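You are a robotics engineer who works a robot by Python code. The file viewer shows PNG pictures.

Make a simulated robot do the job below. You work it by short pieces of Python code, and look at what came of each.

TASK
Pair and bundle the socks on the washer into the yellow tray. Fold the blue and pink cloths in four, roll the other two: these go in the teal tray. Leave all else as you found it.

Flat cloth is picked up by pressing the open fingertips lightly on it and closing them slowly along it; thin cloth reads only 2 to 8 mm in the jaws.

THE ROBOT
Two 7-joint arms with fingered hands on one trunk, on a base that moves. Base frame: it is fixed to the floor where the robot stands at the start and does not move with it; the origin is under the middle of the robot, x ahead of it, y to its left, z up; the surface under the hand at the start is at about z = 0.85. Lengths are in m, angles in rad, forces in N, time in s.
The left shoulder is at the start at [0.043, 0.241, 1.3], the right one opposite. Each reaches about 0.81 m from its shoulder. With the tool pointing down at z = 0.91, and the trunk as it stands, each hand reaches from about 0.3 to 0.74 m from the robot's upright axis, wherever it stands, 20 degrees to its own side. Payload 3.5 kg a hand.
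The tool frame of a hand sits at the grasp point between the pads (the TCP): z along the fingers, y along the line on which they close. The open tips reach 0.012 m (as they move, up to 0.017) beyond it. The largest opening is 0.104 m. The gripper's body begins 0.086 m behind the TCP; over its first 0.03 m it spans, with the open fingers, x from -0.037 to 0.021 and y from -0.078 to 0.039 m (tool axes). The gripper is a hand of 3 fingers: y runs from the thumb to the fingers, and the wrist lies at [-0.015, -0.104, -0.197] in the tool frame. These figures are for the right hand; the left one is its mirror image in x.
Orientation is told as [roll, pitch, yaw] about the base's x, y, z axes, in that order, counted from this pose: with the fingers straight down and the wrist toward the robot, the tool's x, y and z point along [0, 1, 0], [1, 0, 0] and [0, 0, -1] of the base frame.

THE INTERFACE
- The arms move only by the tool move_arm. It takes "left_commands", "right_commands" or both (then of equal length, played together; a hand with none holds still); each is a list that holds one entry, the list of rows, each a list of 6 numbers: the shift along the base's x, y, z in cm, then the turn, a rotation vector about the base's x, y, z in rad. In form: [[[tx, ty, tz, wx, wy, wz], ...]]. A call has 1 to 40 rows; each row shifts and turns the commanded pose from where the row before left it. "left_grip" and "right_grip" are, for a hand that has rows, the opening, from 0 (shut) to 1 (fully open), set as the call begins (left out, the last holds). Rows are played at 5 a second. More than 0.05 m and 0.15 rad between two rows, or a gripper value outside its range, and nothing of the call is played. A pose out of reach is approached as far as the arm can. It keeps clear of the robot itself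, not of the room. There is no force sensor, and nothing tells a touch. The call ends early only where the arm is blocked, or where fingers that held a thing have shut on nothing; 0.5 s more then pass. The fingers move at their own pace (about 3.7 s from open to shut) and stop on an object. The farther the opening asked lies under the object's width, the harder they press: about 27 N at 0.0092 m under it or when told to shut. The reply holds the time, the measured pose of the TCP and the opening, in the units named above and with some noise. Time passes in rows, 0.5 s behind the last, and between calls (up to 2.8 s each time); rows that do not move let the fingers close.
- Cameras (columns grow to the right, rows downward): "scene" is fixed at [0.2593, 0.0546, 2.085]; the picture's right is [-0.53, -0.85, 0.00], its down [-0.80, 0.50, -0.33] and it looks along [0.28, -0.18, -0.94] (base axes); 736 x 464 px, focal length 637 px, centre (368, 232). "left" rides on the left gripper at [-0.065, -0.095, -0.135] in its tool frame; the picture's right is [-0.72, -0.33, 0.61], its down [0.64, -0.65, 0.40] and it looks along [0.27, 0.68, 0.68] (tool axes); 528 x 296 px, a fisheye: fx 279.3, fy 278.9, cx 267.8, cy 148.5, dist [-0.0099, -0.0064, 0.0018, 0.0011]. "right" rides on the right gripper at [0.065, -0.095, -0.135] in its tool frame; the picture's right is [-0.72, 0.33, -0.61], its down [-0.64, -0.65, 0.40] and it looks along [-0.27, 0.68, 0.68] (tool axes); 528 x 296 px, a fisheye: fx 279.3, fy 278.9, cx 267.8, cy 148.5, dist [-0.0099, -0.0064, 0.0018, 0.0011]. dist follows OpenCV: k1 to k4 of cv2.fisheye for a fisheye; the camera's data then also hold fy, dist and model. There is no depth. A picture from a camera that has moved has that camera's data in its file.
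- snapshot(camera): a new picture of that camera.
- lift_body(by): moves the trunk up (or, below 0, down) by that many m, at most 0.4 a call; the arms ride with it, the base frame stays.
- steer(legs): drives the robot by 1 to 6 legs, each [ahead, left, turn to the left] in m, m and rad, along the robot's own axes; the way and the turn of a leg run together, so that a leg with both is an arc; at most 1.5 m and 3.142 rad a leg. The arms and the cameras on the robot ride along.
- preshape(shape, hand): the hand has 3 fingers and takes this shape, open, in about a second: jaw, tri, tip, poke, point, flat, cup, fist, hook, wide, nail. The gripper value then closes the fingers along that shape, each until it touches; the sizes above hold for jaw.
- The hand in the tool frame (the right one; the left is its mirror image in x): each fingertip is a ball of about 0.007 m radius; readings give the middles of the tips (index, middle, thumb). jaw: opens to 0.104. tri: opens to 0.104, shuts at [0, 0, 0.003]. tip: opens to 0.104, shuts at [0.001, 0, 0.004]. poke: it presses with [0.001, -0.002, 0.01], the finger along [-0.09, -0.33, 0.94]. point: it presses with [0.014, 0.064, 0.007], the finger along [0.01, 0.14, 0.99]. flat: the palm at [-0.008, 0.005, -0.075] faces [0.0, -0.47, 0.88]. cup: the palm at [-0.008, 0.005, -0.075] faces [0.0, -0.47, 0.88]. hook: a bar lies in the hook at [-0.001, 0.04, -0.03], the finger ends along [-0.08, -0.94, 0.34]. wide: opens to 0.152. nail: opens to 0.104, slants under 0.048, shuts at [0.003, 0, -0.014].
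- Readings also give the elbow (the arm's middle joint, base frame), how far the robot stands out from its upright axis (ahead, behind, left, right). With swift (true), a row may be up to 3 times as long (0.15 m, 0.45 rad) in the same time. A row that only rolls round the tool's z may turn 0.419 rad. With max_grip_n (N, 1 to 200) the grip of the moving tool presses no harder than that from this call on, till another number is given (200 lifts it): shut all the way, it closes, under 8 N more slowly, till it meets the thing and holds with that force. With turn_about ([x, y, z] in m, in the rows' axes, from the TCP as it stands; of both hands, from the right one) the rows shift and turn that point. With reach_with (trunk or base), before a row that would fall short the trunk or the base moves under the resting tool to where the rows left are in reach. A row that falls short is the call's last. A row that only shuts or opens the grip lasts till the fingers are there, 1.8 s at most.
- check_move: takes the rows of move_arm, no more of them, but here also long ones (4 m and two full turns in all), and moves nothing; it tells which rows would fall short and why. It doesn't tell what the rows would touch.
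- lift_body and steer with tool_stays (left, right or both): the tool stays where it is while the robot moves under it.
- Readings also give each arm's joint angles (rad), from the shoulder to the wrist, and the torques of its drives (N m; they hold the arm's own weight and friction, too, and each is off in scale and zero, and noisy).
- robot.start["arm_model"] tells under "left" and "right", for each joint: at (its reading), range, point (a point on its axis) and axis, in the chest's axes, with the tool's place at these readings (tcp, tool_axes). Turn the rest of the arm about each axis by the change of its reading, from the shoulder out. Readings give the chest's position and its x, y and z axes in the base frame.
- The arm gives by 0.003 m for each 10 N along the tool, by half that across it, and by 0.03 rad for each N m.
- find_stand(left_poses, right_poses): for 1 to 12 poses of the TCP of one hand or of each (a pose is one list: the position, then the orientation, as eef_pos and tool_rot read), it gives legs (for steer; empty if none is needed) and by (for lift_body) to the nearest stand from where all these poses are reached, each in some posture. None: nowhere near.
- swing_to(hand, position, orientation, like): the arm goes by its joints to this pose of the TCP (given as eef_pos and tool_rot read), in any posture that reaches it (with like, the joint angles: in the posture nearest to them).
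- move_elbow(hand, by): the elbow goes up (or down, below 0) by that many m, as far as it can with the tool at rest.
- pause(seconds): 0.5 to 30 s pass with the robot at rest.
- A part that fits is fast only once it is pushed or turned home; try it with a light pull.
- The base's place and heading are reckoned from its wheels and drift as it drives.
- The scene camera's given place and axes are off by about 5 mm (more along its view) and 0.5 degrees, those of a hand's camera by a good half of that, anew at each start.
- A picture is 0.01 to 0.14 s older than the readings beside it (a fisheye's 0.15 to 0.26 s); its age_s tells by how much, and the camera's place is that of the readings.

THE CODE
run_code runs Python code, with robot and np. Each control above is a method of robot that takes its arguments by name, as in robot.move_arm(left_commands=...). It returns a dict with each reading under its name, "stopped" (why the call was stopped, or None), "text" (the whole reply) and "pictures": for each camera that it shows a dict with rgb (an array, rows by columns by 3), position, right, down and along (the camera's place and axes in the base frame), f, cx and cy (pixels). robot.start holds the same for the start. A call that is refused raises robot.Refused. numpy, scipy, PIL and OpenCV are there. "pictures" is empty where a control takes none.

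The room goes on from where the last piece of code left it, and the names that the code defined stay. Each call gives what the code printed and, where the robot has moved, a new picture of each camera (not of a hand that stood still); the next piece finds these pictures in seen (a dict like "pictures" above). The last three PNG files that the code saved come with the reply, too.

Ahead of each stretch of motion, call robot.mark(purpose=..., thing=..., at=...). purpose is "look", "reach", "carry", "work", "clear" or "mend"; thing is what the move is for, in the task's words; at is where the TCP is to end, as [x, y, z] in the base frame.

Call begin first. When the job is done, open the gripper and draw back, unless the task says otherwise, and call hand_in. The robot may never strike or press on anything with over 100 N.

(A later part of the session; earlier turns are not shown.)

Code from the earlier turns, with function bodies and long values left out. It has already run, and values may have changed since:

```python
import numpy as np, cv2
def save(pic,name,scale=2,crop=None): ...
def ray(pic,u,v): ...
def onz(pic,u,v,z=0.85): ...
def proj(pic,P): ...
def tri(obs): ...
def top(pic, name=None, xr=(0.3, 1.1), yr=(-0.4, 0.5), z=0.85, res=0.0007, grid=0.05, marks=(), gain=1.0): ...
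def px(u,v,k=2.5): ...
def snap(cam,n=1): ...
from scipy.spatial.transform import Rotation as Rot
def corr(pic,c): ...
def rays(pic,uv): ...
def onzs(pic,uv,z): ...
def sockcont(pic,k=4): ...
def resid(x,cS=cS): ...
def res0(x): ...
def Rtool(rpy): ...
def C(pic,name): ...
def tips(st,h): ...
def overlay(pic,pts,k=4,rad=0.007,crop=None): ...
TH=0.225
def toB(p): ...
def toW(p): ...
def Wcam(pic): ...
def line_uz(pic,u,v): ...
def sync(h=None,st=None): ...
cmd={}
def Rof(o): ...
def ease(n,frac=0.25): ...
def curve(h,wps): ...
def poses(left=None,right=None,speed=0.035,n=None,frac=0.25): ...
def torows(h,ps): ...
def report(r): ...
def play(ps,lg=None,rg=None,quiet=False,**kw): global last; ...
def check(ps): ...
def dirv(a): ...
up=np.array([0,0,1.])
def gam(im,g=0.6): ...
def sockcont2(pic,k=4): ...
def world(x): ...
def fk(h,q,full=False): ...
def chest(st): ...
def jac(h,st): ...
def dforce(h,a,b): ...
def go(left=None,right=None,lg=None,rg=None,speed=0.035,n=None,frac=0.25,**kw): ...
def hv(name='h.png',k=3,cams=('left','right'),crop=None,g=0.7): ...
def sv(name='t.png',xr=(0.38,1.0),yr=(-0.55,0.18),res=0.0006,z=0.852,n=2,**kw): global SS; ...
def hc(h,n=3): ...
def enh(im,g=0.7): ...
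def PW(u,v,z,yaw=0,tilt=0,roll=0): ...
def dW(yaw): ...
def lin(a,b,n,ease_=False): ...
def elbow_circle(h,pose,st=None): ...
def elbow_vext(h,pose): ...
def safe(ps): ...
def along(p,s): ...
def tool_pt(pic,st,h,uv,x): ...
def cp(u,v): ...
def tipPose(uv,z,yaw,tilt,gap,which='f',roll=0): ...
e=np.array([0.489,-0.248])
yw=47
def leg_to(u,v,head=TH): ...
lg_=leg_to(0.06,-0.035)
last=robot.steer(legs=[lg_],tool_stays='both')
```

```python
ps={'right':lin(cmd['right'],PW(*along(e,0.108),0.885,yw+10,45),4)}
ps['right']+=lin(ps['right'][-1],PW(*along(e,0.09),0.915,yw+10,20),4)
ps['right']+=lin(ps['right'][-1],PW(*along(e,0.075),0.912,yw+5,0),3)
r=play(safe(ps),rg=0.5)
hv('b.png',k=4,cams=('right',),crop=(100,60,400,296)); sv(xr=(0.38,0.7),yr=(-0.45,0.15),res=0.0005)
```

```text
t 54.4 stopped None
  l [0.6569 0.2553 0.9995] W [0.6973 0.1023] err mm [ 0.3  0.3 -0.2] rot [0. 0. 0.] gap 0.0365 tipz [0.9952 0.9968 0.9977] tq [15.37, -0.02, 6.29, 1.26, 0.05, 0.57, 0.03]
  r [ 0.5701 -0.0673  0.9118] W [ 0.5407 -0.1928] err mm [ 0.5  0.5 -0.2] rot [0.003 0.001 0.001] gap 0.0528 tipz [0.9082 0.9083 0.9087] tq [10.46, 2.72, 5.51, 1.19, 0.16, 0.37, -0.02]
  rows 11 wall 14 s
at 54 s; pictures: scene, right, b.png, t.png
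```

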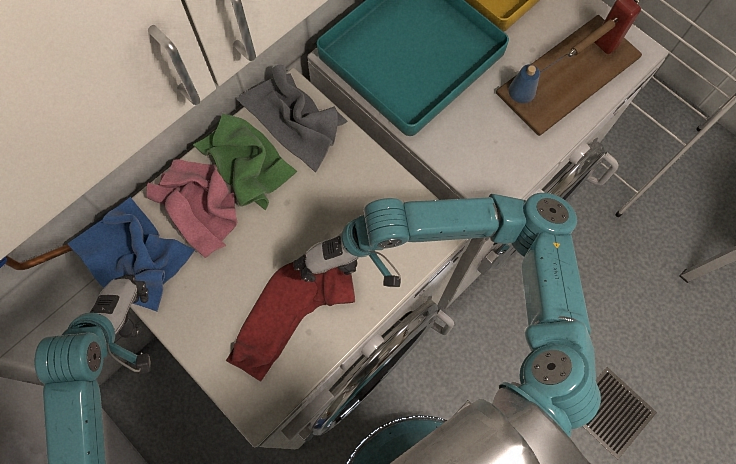

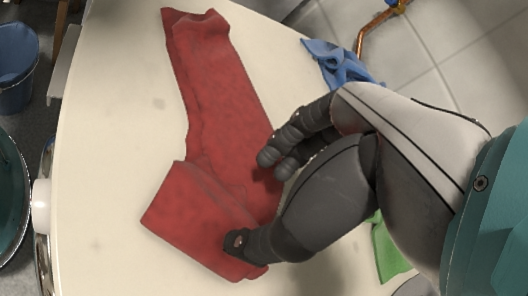

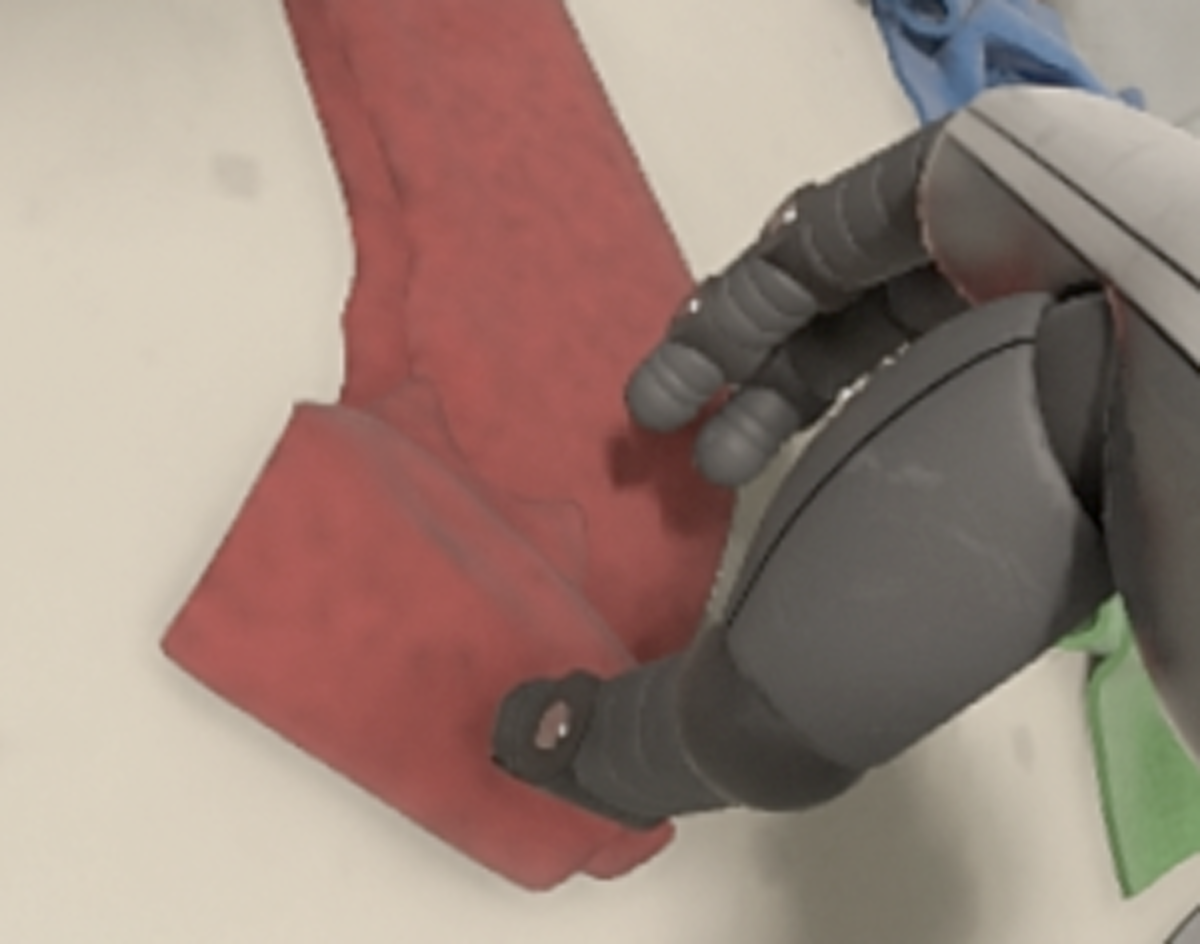

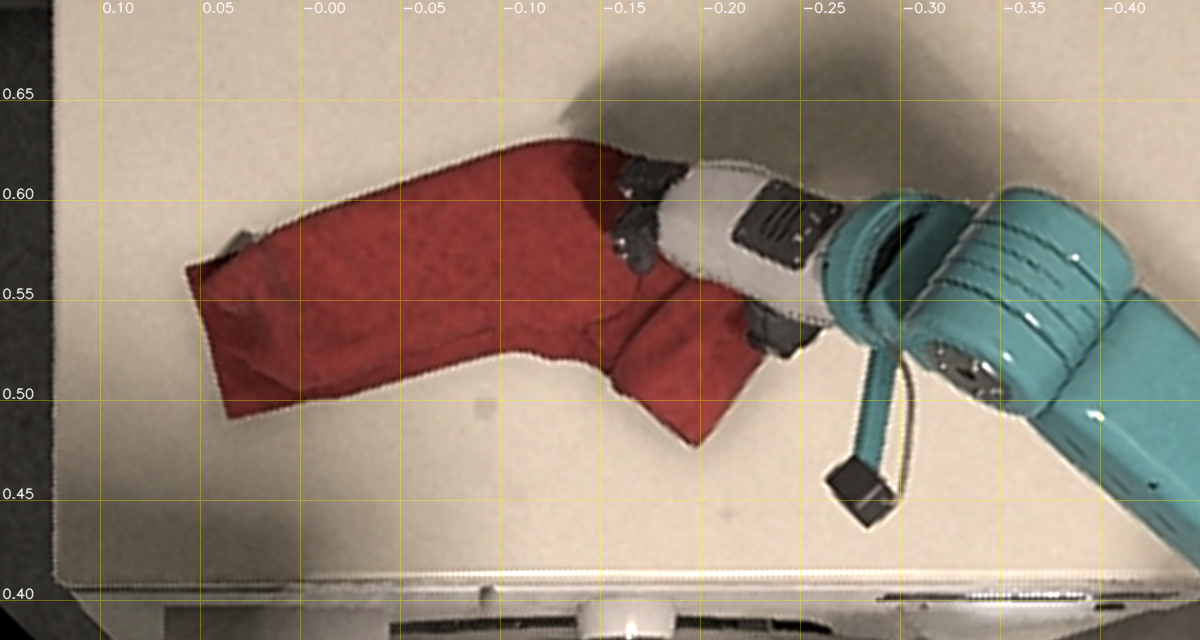

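```python
Rw=hc('right',3);Rw['rgb']=enh(Rw['rgb'])
top(Rw,'t.png',xr=(0.42,0.66),yr=(-0.3,0.08),res=0.0004,z=0.857,grid=0.02,marks=toW(tips(last,'right')))
e=np.array([0.512,-0.226]); yw=52; d=dW(yw)
F=along(e,0.032)
def graspseq(F,zf,zt,yaw,gaps,roll=0):
    out=[]
    for g_ in gaps:
        t_=-np.degrees(np.arcsin(np.clip((zf-zt)/(g_+0.014),-0.5,0.35)))
        out.append(tipPose(F,zf,yaw,t_,g_,roll=roll))
    return out
Pa=graspseq(F,0.865,0.8578,yw,[0.034])[0]
robot.mark(purpose='work',thing='roll the paired socks',at=list(map(float,Pa[0])))
r=go(None,[(Pa[0]+0.02*up,Pa[1]),Pa],rg=0.32,speed=0.015)
hv('a.png',k=4,cams=('right',),crop=(100,60,400,296))
ps=graspseq(F,0.865,0.858,yw,[0.029,0.023,0.018,0.014,0.012,0.011])
r=play({'right':ps},rg=0,max_grip_n=12); print(r['right_fingertips'])
hv('b.png',k=4,cams=('right',),crop=(100,60,400,296))
```

```text
t 56.1 stopped None
  l [0.6566 0.2549 0.9998] W [0.6969 0.102 ] err mm [ 0.  -0.1  0.1] rot [ 0.002 -0.001  0.   ] gap 0.0365 tipz [0.9955 0.9972 0.998 ] tq [15.54, 0.15, 6.19, 1.38, 0.13, 0.53, 0.08]
  r [ 0.5534 -0.0989  0.8677] W [ 0.5174 -0.2199] err mm [0.6 0.2 2.8] rot [ 0.002 -0.005  0.003] gap 0.0316 tipz [0.8668 0.8675 0.8616] tq [5.08, 5.86, 3.71, 0.74, -0.01, -0.06, -0.05]
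  rows 6 wall 9 s
t 58.3 stopped None
  l [0.6566 0.2552 0.9996] W [0.697  0.1023] err mm [ 0.   0.2 -0.1] rot [0. 0. 0.] gap 0.0365 tipz [0.9953 0.9969 0.9978] tq [15.85, 0.15, 6.52, 1.38, 0.12, 0.52, 0.05]
  r [ 0.5586 -0.0878  0.8692] W [ 0.5249 -0.2102] err mm [1.  1.1 4.3] rot [ 0.005 -0.007  0.004] gap 0.0 tipz [0.8656 0.8674 0.8628] tq [4.45, 7.11, 2.98, 0.36, 0.05, -0.73, -0.04]
  rows 6 wall 25 s
[[0.0062, 0.0066, 0.0057], [-0.0114, 0.0071, 0.0041], [0.0006, -0.0105, 0.0035]]
at 58 s; pictures: scene, right, t.png, a.png, b.png
```

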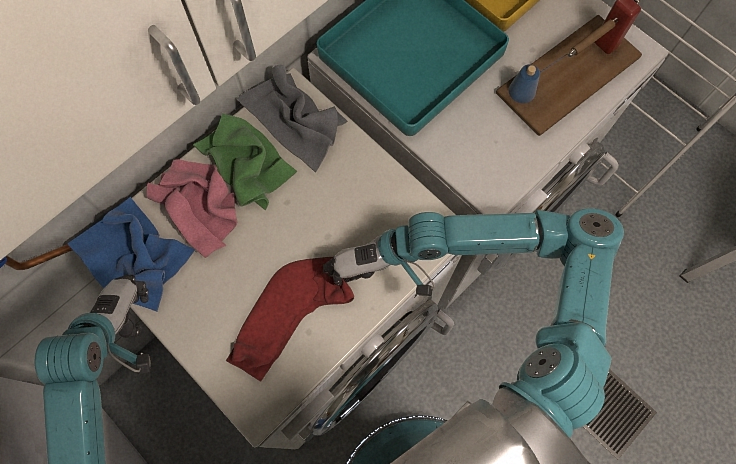

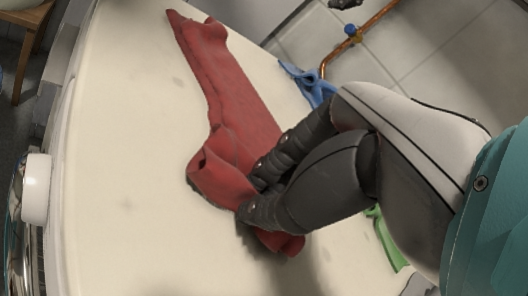

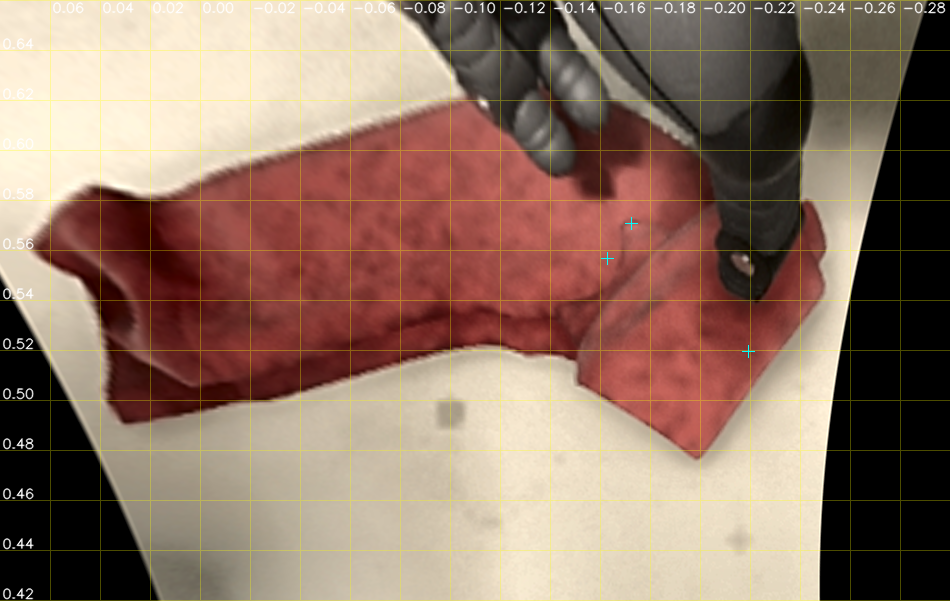

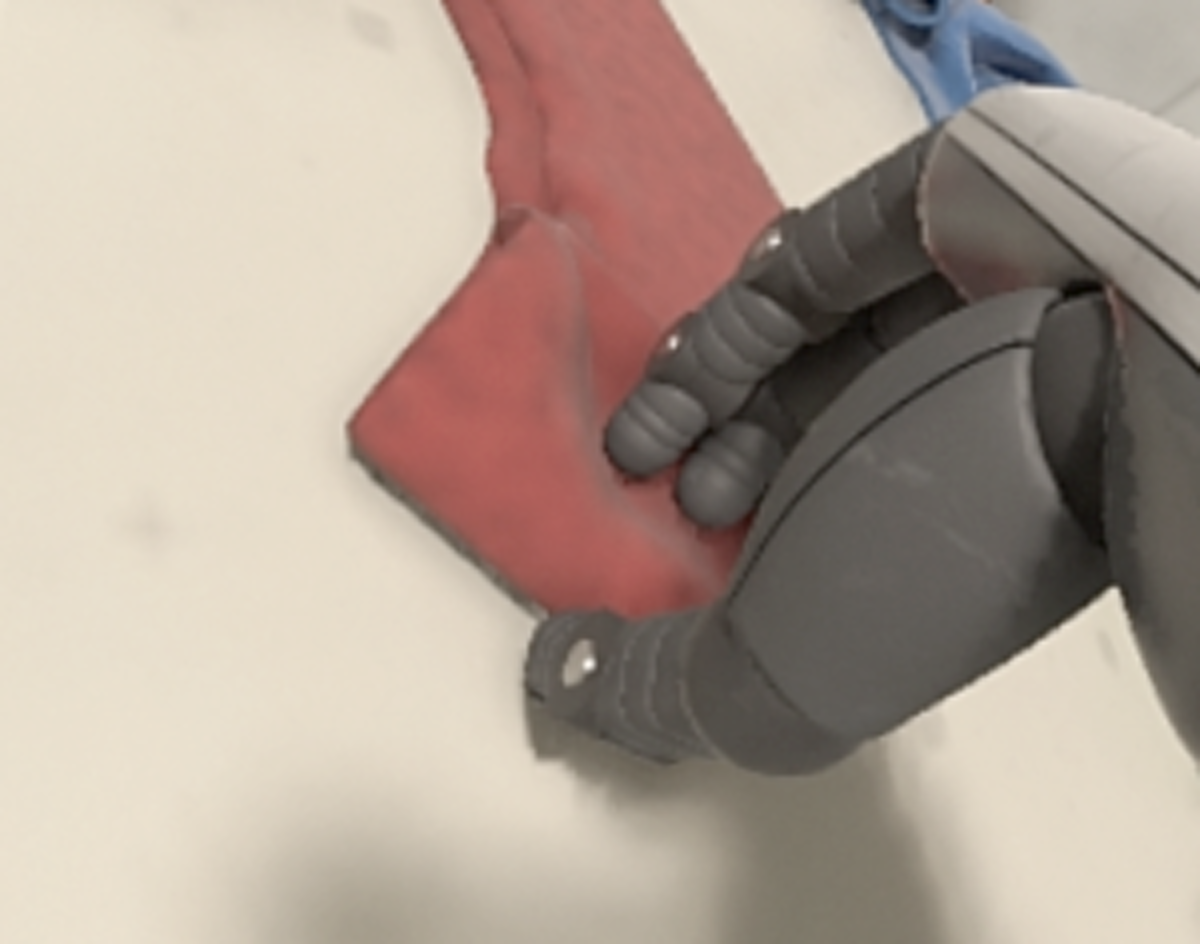

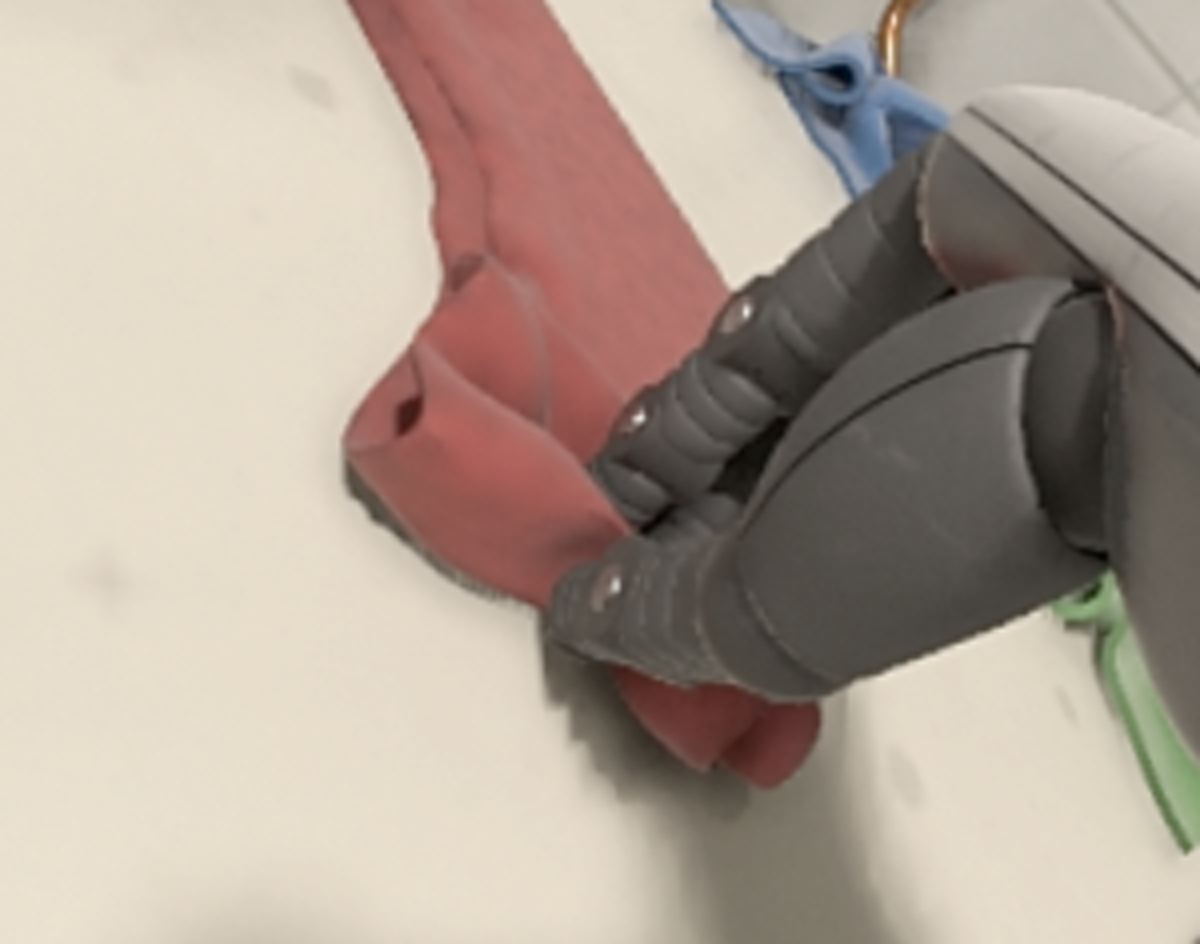

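```python
def flip_wps(p0,p1,y0,y1,t0,t1,ztop,zend):
    p0=np.array(p0);p1=np.array(p1);out=[]
    for f,a,z in ((0.08,0.2,0.865+(ztop-0.865)*0.6),(0.42,0.55,ztop),(0.8,0.85,zend+(ztop-zend)*0.7),(1,1,zend)):
        out.append(PW(*(p0+(p1-p0)*f),z,y0+(y1-y0)*a,t0+(t1-t0)*a))
    return out
p0=toW(cmd['right'][0])[:2]
r=go(None,flip_wps(p0,[0.566,-0.125],52,78,-16,42,0.912,0.886),speed=0.025)
hv('a.png',k=4,cams=('right',),crop=(100,60,400,296)); sv(xr=(0.38,0.7),yr=(-0.45,0.15),res=0.0005)
```

```text
t 62.3 stopped None
  l [0.657  0.255  0.9996] W [0.6973 0.102 ] err mm [ 0.4  0.  -0.1] rot [0. 0. 0.] gap 0.0365 tipz [0.9953 0.9969 0.9978] tq [15.31, 0.42, 6.65, 1.45, 0.14, 0.55, 0.04]
  r [0.5793 0.0045 0.8856] W [ 0.5657 -0.1249] err mm [-0.3  0.1 -0.4] rot [0.002 0.002 0.002] gap 0.0 tipz [0.8784 0.8792 0.89  ] tq [14.45, -0.65, 5.44, 0.68, 0.09, -0.17, -0.07]
  rows 16 wall 41 s
at 63 s; pictures: scene, right, a.png, t.png
```

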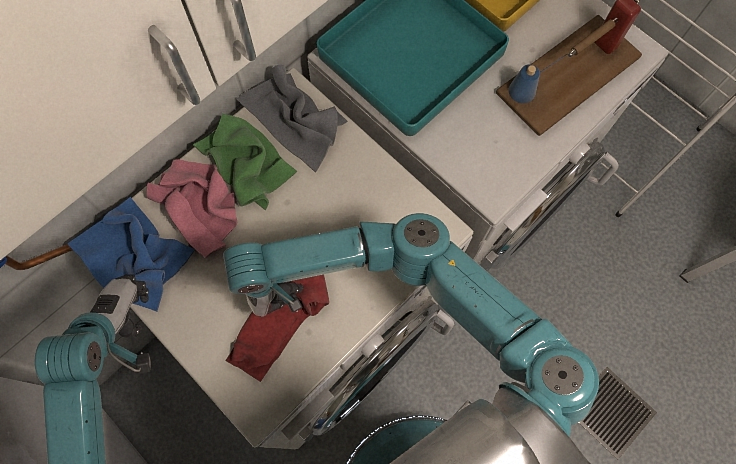

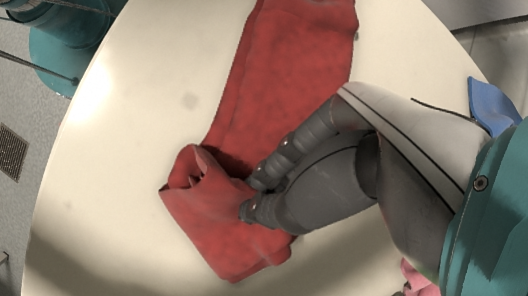

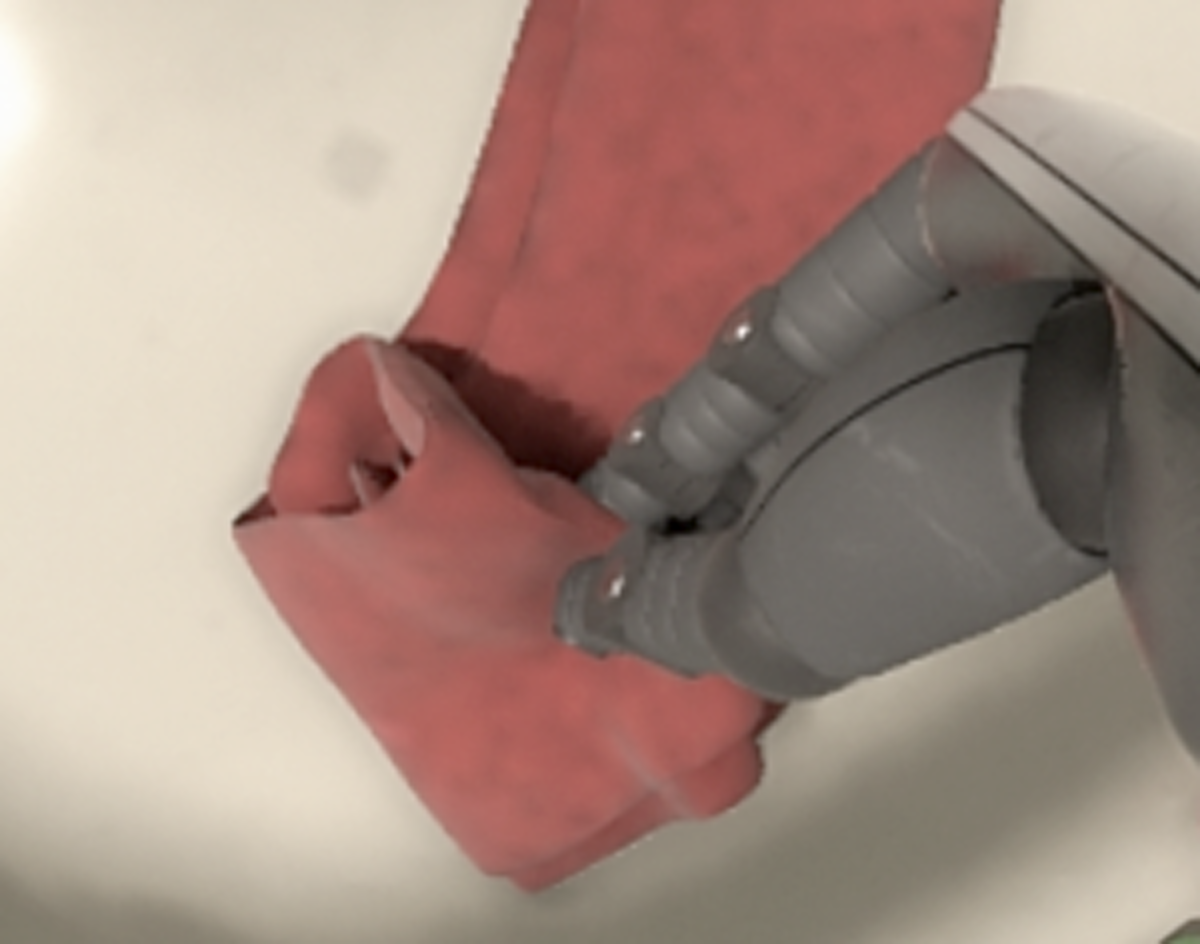

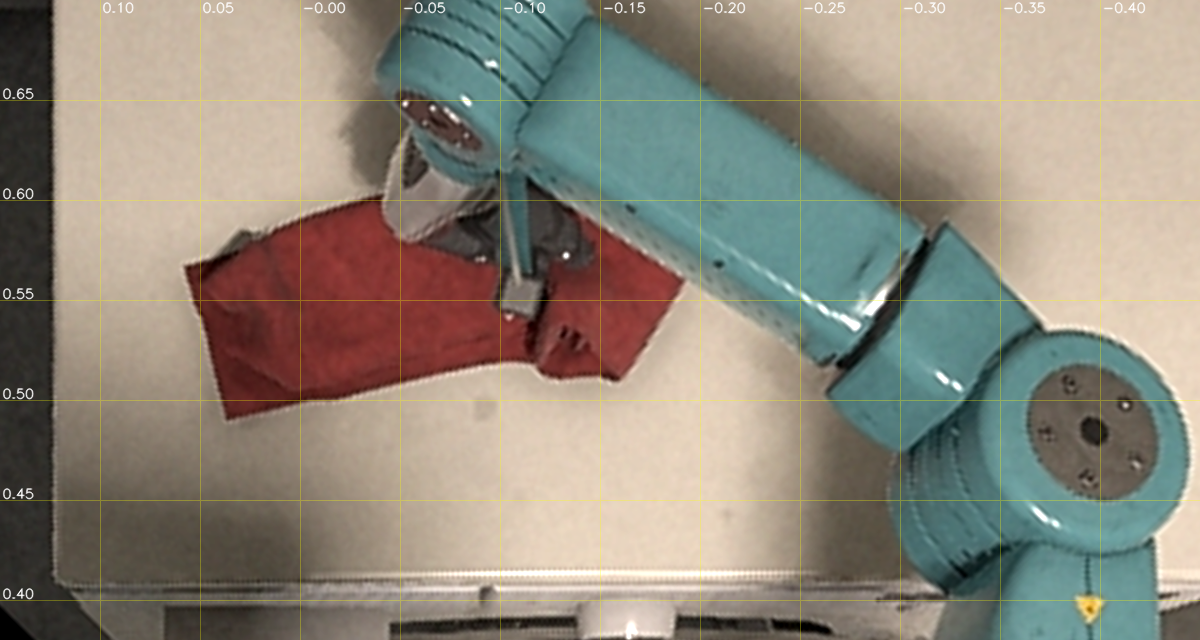

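```python
def release_flip(h,p,yaw,tilt,z,nxt,open_=0.27):
    dd=dW(yaw);p=np.array(p)
    ps=lin(cmd[h],PW(*(p+0.014*dd),z+0.002,yaw,tilt),4)
    ps+=lin(ps[-1],PW(*(p+0.018*dd),z+0.03,yaw,tilt-14),2)
    ps+=lin(ps[-1],nxt,max(3,int(np.ceil(Rot.from_matrix(nxt[1]@ps[-1][1].T).magnitude()/0.135))))
    return ps
ps={'right':release_flip('right',[0.566,-0.125],78,42,0.886,PW(0.555,-0.165,0.915,68,0))}
r=play(safe(ps),rg=0.3)
def look(h='right',xr=(0.42,0.68),yr=(-0.3,0.1),z=0.86,res=0.0004,name='b.png'):
    w=hc(h,3);w['rgb']=enh(w['rgb']);top(w,name,xr=xr,yr=yr,res=res,z=z,grid=0.02,marks=toW(tips(last,h)));return w
look(); sv(xr=(0.38,0.7),yr=(-0.45,0.15),res=0.0005)
```

```text
t 65.0 stopped None
  l [0.657  0.2553 0.9994] W [0.6974 0.1023] err mm [ 0.4  0.3 -0.3] rot [0. 0. 0.] gap 0.0365 tipz [0.9951 0.9967 0.9976] tq [16.23, 0.24, 6.33, 1.4, 0.1, 0.49, 0.05]
  r [ 0.5777 -0.037   0.9149] W [ 0.5549 -0.165 ] err mm [-0.1  0.  -0.1] rot [ 0.002  0.002 -0.004] gap 0.0323 tipz [0.9111 0.9096 0.9128] tq [11.56, 2.1, 5.5, 1.31, 0.35, 0.34, 0.01]
  rows 10 wall 16 s
at 65 s; pictures: scene, right, b.png, t.png
```

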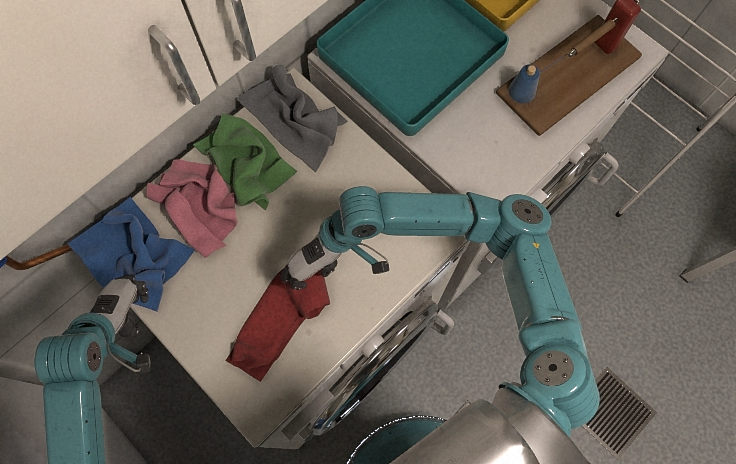

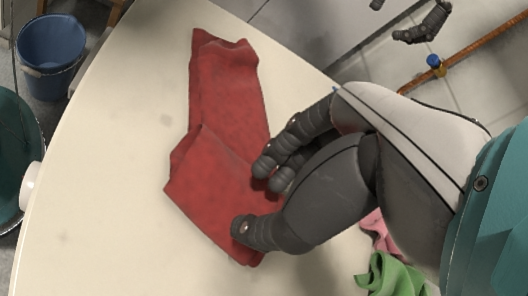

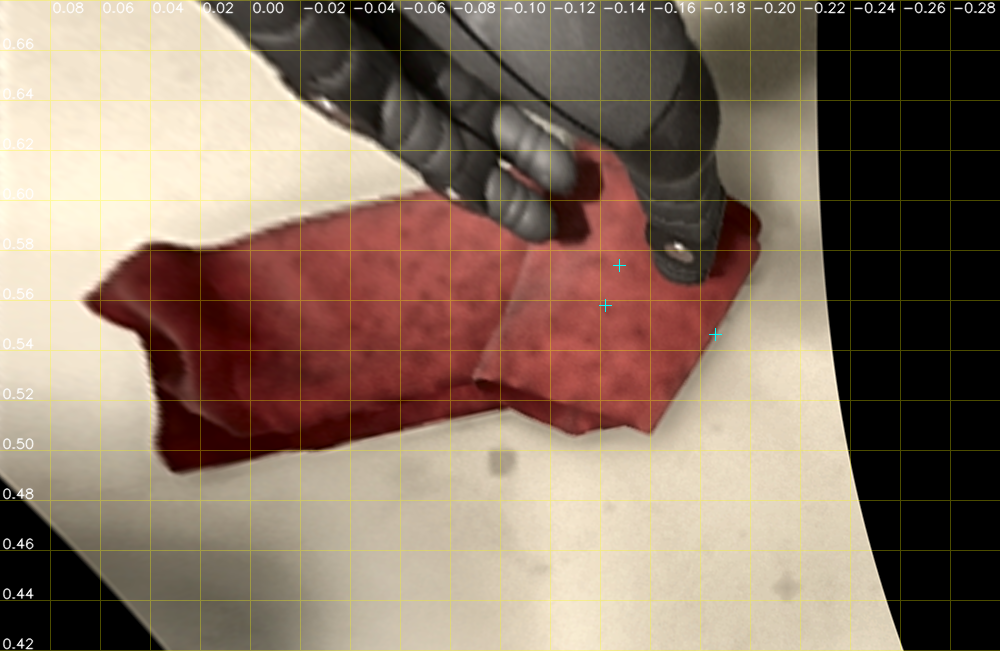

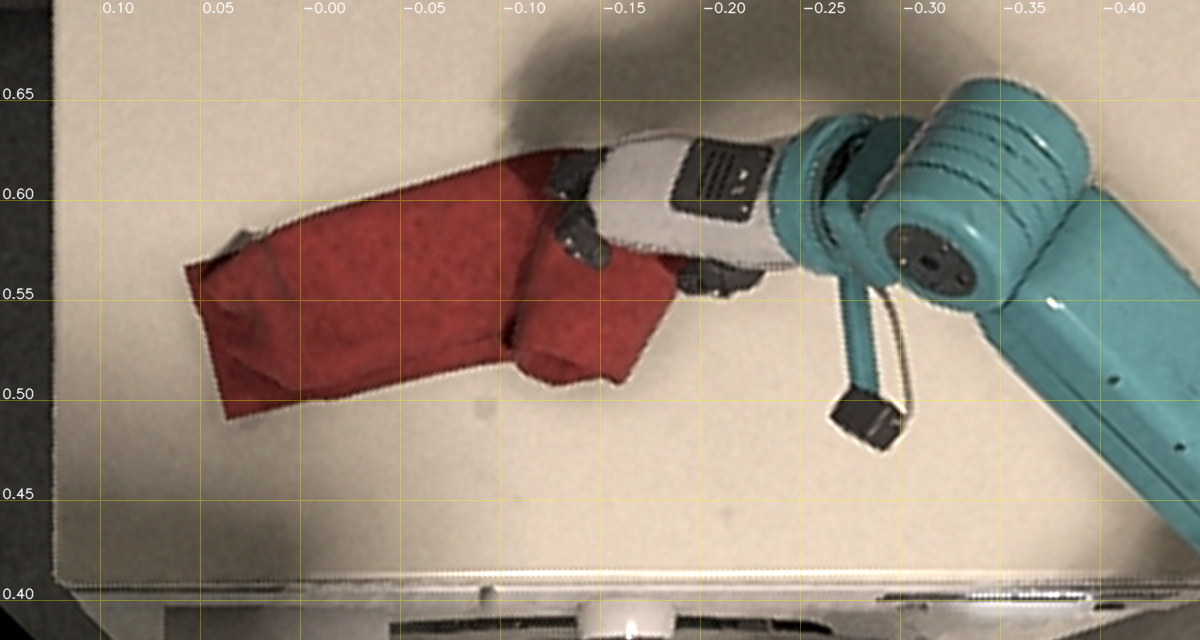

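```python
e=np.array([0.547,-0.183]); yw=62; d=dW(yw)
F=along(e,0.036)
Pa=graspseq(F,0.870,0.859,yw,[0.037])[0]
robot.mark(purpose='work',thing='roll the paired socks',at=list(map(float,Pa[0])))
r=go(None,[(Pa[0]+0.02*up,Pa[1]),Pa],rg=0.36,speed=0.018)
ps=[tipPose(F,z_,yw,t_,g_) for z_,t_,g_ in zip([0.87,0.87,0.87,0.87,0.8705,0.871,0.871],[-13,-14,-15,-15,-15,-15,-15],[0.032,0.026,0.020,0.014,0.010,0.008,0.007])]
r=play({'right':ps},rg=0,max_grip_n=12); print(r['right_fingertips'])
hv('a.png',k=4,cams=('right',),crop=(100,60,400,296))
p0=toW(cmd['right'][0])[:2]
r=go(None,flip_wps(p0,[0.566,-0.052],62,100,-15,42,0.920,0.892),speed=0.03)
hv('b.png',k=4,cams=('right',),crop=(100,60,400,296)); sv(xr=(0.38,0.7),yr=(-0.45,0.15),res=0.0005)
```

```text
t 66.8 stopped None
  l [0.6567 0.2552 0.9997] W [0.6971 0.1023] err mm [0.1 0.2 0. ] rot [0. 0. 0.] gap 0.0365 tipz [0.9954 0.997  0.9979] tq [15.76, 0.08, 6.25, 1.29, 0.14, 0.54, 0.02]
  r [ 0.5762 -0.0462  0.8692] W [ 0.5514 -0.1736] err mm [-0.5  0.2  1.3] rot [ 0.002 -0.003 -0.003] gap 0.0384 tipz [0.8717 0.8714 0.8605] tq [7.68, 4.93, 4.65, 1.72, 0.09, 0.11, -0.08]
  rows 7 wall 8 s
t 68.7 stopped None
  l [0.6567 0.2551 0.9997] W [0.6971 0.1022] err mm [0.1 0.1 0. ] rot [0. 0. 0.] gap 0.0365 tipz [0.9954 0.997  0.9979] tq [15.57, 0.41, 6.44, 1.4, 0.12, 0.53, 0.05]
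  r [ 0.5807 -0.0323  0.8733] W [ 0.5589 -0.161 ] err mm [ 0.2 -0.   1.6] rot [ 0.002 -0.005 -0.002] gap 0.0 tipz [0.87   0.8702 0.8672] tq [8.29, 4.14, 4.18, 1.65, -0.09, -0.17, 0.01]
  rows 7 wall 24 s
[[0.006, 0.0082, 0.0056], [-0.0117, 0.0076, 0.0053], [0.0, -0.0116, 0.0032]]
t 72.4 stopped None
  l [0.6568 0.255  0.9997] W [0.6971 0.102 ] err mm [0.2 0.  0. ] rot [0. 0. 0.] gap 0.0365 tipz [0.9954 0.997  0.9979] tq [15.37, 0.04, 6.22, 1.46, 0.08, 0.57, 0.07]
  r [0.5633 0.0756 0.8919] W [ 0.566 -0.052] err mm [-0.   0.  -0.1] rot [ 0.003 -0.002  0.001] gap 0.0 tipz [0.8845 0.8862 0.8945] tq [13.46, -0.48, 5.16, 0.97, 0.0, -0.16, -0.02]
  rows 14 wall 43 s
at 73 s; pictures: scene, right, a.png, b.png, t.png
```

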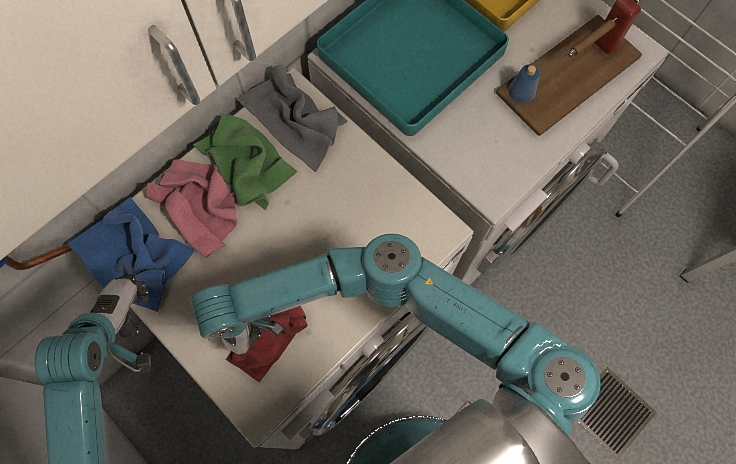

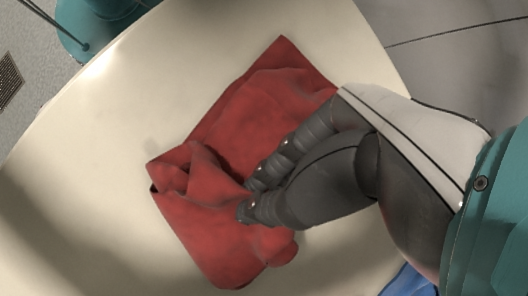

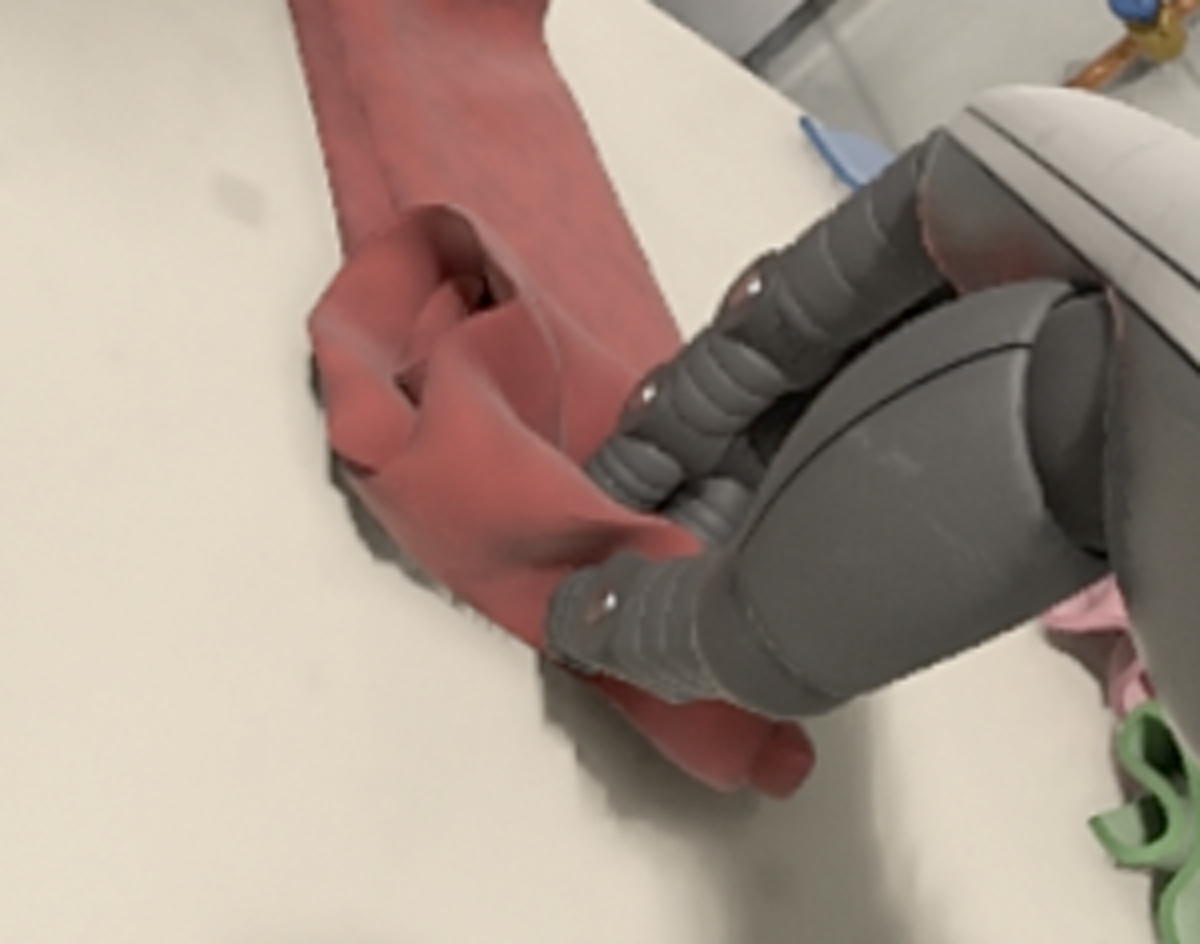

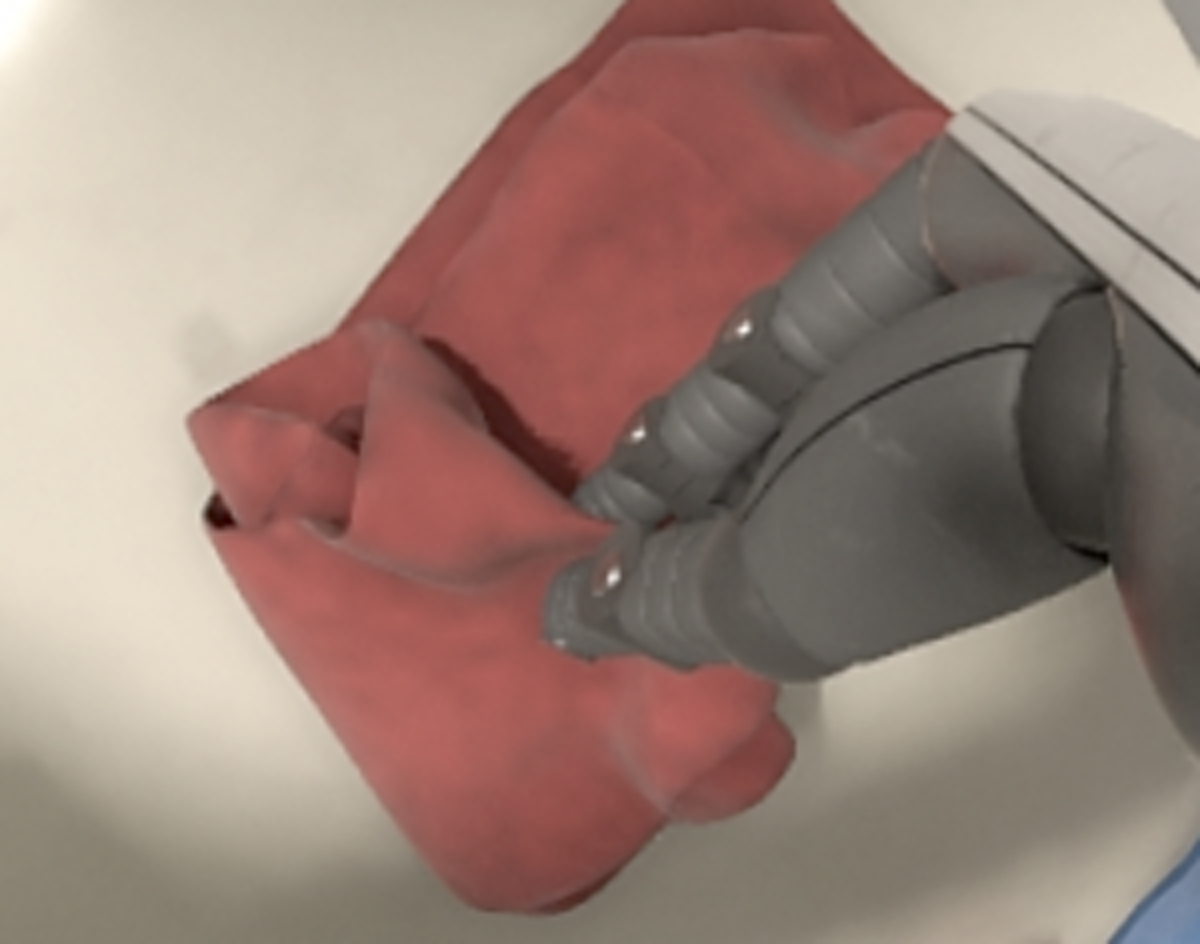

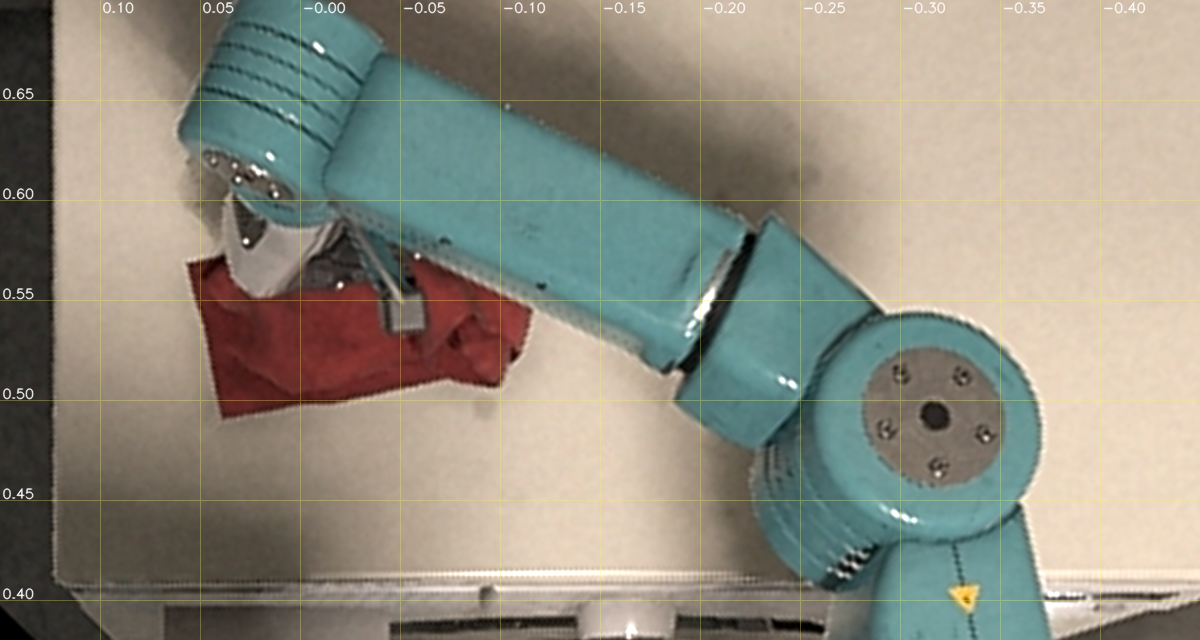

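```python
ps={'right':release_flip('right',[0.566,-0.052],100,42,0.892,PW(0.563,-0.10,0.92,88,0))}
ps['left']=lin(cmd['left'],PW(0.79,0.14,1.02,-25),len(ps['right']),True)
r=play(safe(ps),rg=0.32); print(toW(r['left_elbow']))
look(); sv(xr=(0.38,0.7),yr=(-0.45,0.15),res=0.0005)
```

```text
t 75.1 stopped None
  l [0.7388 0.3128 1.0205] W [0.79   0.1401] err mm [-0.1  0.1  0.5] rot [ 0.003  0.001 -0.004] gap 0.0365 tipz [1.016  1.0178 1.0189] tq [17.47, 0.24, 3.59, 2.46, 0.12, 0.6, 0.07]
  r [0.5703 0.0284 0.9202] W [ 0.5623 -0.0996] err mm [-0.8  0.3  0.2] rot [ 0.003  0.001 -0.003] gap 0.0344 tipz [0.9167 0.9168 0.9173] tq [12.7, 0.39, 5.98, 0.96, 0.46, 0.22, 0.06]
  rows 10 wall 19 s
[0.4332 0.2568 1.165 ]
at 75 s; pictures: scene, right, left, b.png, t.png
```

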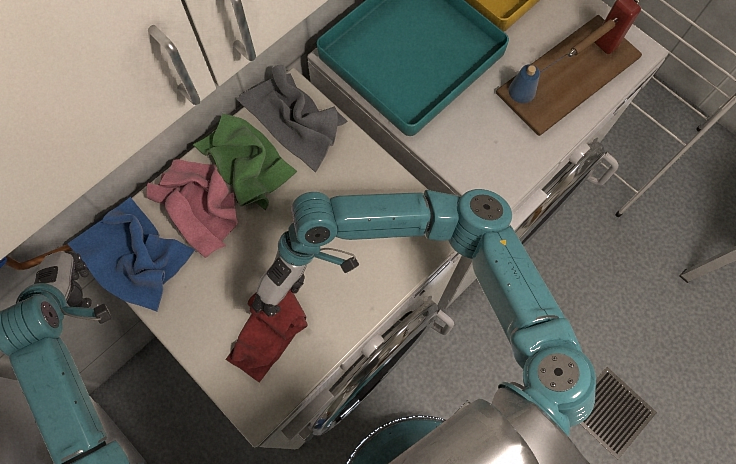

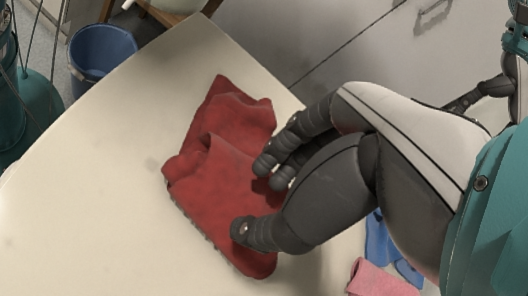

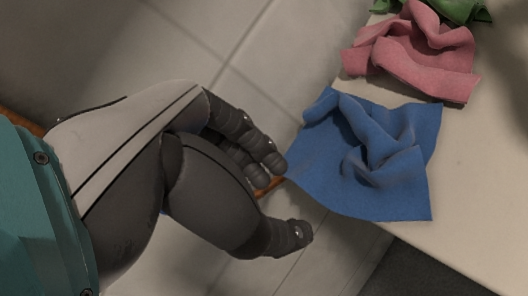

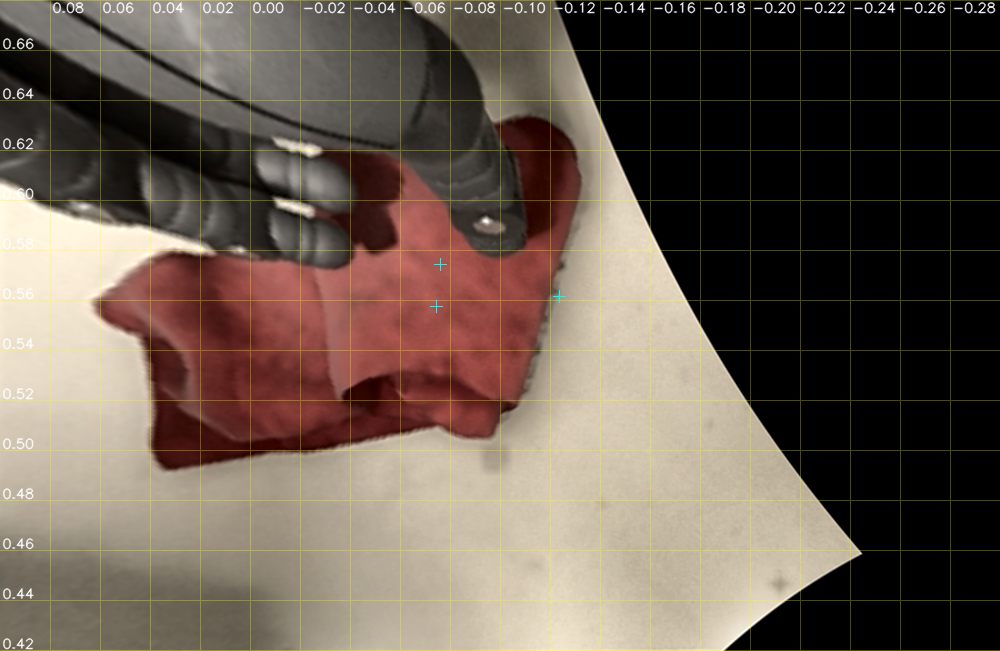

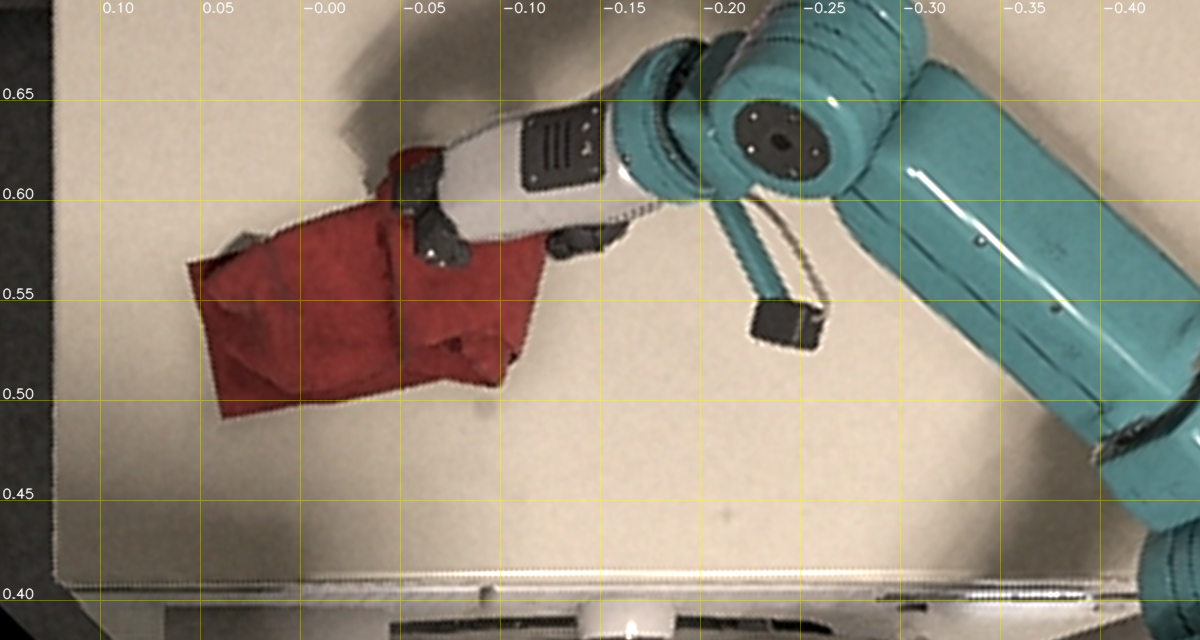

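```python
e=np.array([0.564,-0.120]); yw=80; d=dW(yw)
F=along(e,0.042)
Pa=graspseq(F,0.8735,0.8585,yw,[0.043])[0]
robot.mark(purpose='work',thing='roll the paired socks',at=list(map(float,Pa[0])))
r=go(None,[(Pa[0]+0.02*up,Pa[1]),Pa],rg=0.42,speed=0.018)
ps=[tipPose(F,z_,yw,t_,g_) for z_,t_,g_ in zip([0.8735,0.873,0.873,0.873,0.873,0.873,0.8735,0.874],[-16,-17,-18,-19,-19,-19,-19,-19],[0.038,0.032,0.026,0.020,0.015,0.011,0.009,0.008])]
r=play({'right':ps},rg=0,max_grip_n=12); print(r['right_fingertips'])
hv('a.png',k=4,cams=('right',),crop=(100,60,400,296))
p0=toW(cmd['right'][0])[:2]
r=go(None,flip_wps(p0,[0.548,0.016],80,106,-19,40,0.925,0.897),speed=0.03)
hv('b.png',k=4,cams=('right',),crop=(100,60,400,296)); sv(xr=(0.38,0.7),yr=(-0.45,0.15),res=0.0005)
```

```text
t 77.1 stopped None
  l [0.7386 0.3125 1.0204] W [0.7897 0.1398] err mm [-0.3 -0.2  0.4] rot [ 0.003  0.001 -0.004] gap 0.0365 tipz [1.0159 1.0177 1.0188] tq [17.65, -0.12, 3.79, 2.01, 0.15, 0.56, 0.03]
  r [0.5755 0.0224 0.8702] W [ 0.566  -0.1066] err mm [-0.4 -0.   0.8] rot [-0.001  0.002  0.   ] gap 0.0433 tipz [0.8737 0.8735 0.8594] tq [10.33, 2.42, 5.11, 2.01, 0.17, 0.23, -0.02]
  rows 8 wall 9 s
t 79.1 stopped None
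  l [0.7386 0.3126 1.0203] W [0.7897 0.1399] err mm [-0.3 -0.1  0.3] rot [ 0.003  0.001 -0.004] gap 0.0365 tipz [1.0158 1.0176 1.0187] tq [17.86, -0.1, 3.81, 2.12, 0.1, 0.52, 0.03]
  r [0.5748 0.0393 0.8744] W [ 0.5691 -0.0899] err mm [-0.2  0.   0.7] rot [-0.004 -0.     0.002] gap 0.0046 tipz [0.8728 0.8732 0.865 ] tq [10.4, 1.97, 4.82, 1.63, 0.17, 0.1, -0.01]
  rows 8 wall 26 s
[[0.0073, 0.0107, 0.0053], [-0.011, 0.0117, 0.0053], [-0.0007, -0.0158, 0.0045]]
t 82.6 stopped None
  l [0.7389 0.3123 1.0202] W [0.79   0.1396] err mm [ 0.  -0.4  0.2] rot [ 0.003  0.001 -0.004] gap 0.0365 tipz [1.0157 1.0175 1.0186] tq [17.93, 0.46, 3.83, 2.0, 0.13, 0.53, 0.05]
  r [0.5303 0.1372 0.8971] W [0.5475 0.0154] err mm [-0.3 -0.7  0.1] rot [ 0.003 -0.     0.001] gap 0.0027 tipz [0.8889 0.8888 0.9032] tq [13.83, -0.39, 4.91, 0.27, 0.13, -0.27, 0.01]
  rows 14 wall 53 s
at 83 s; pictures: scene, right, a.png, b.png, t.png
```

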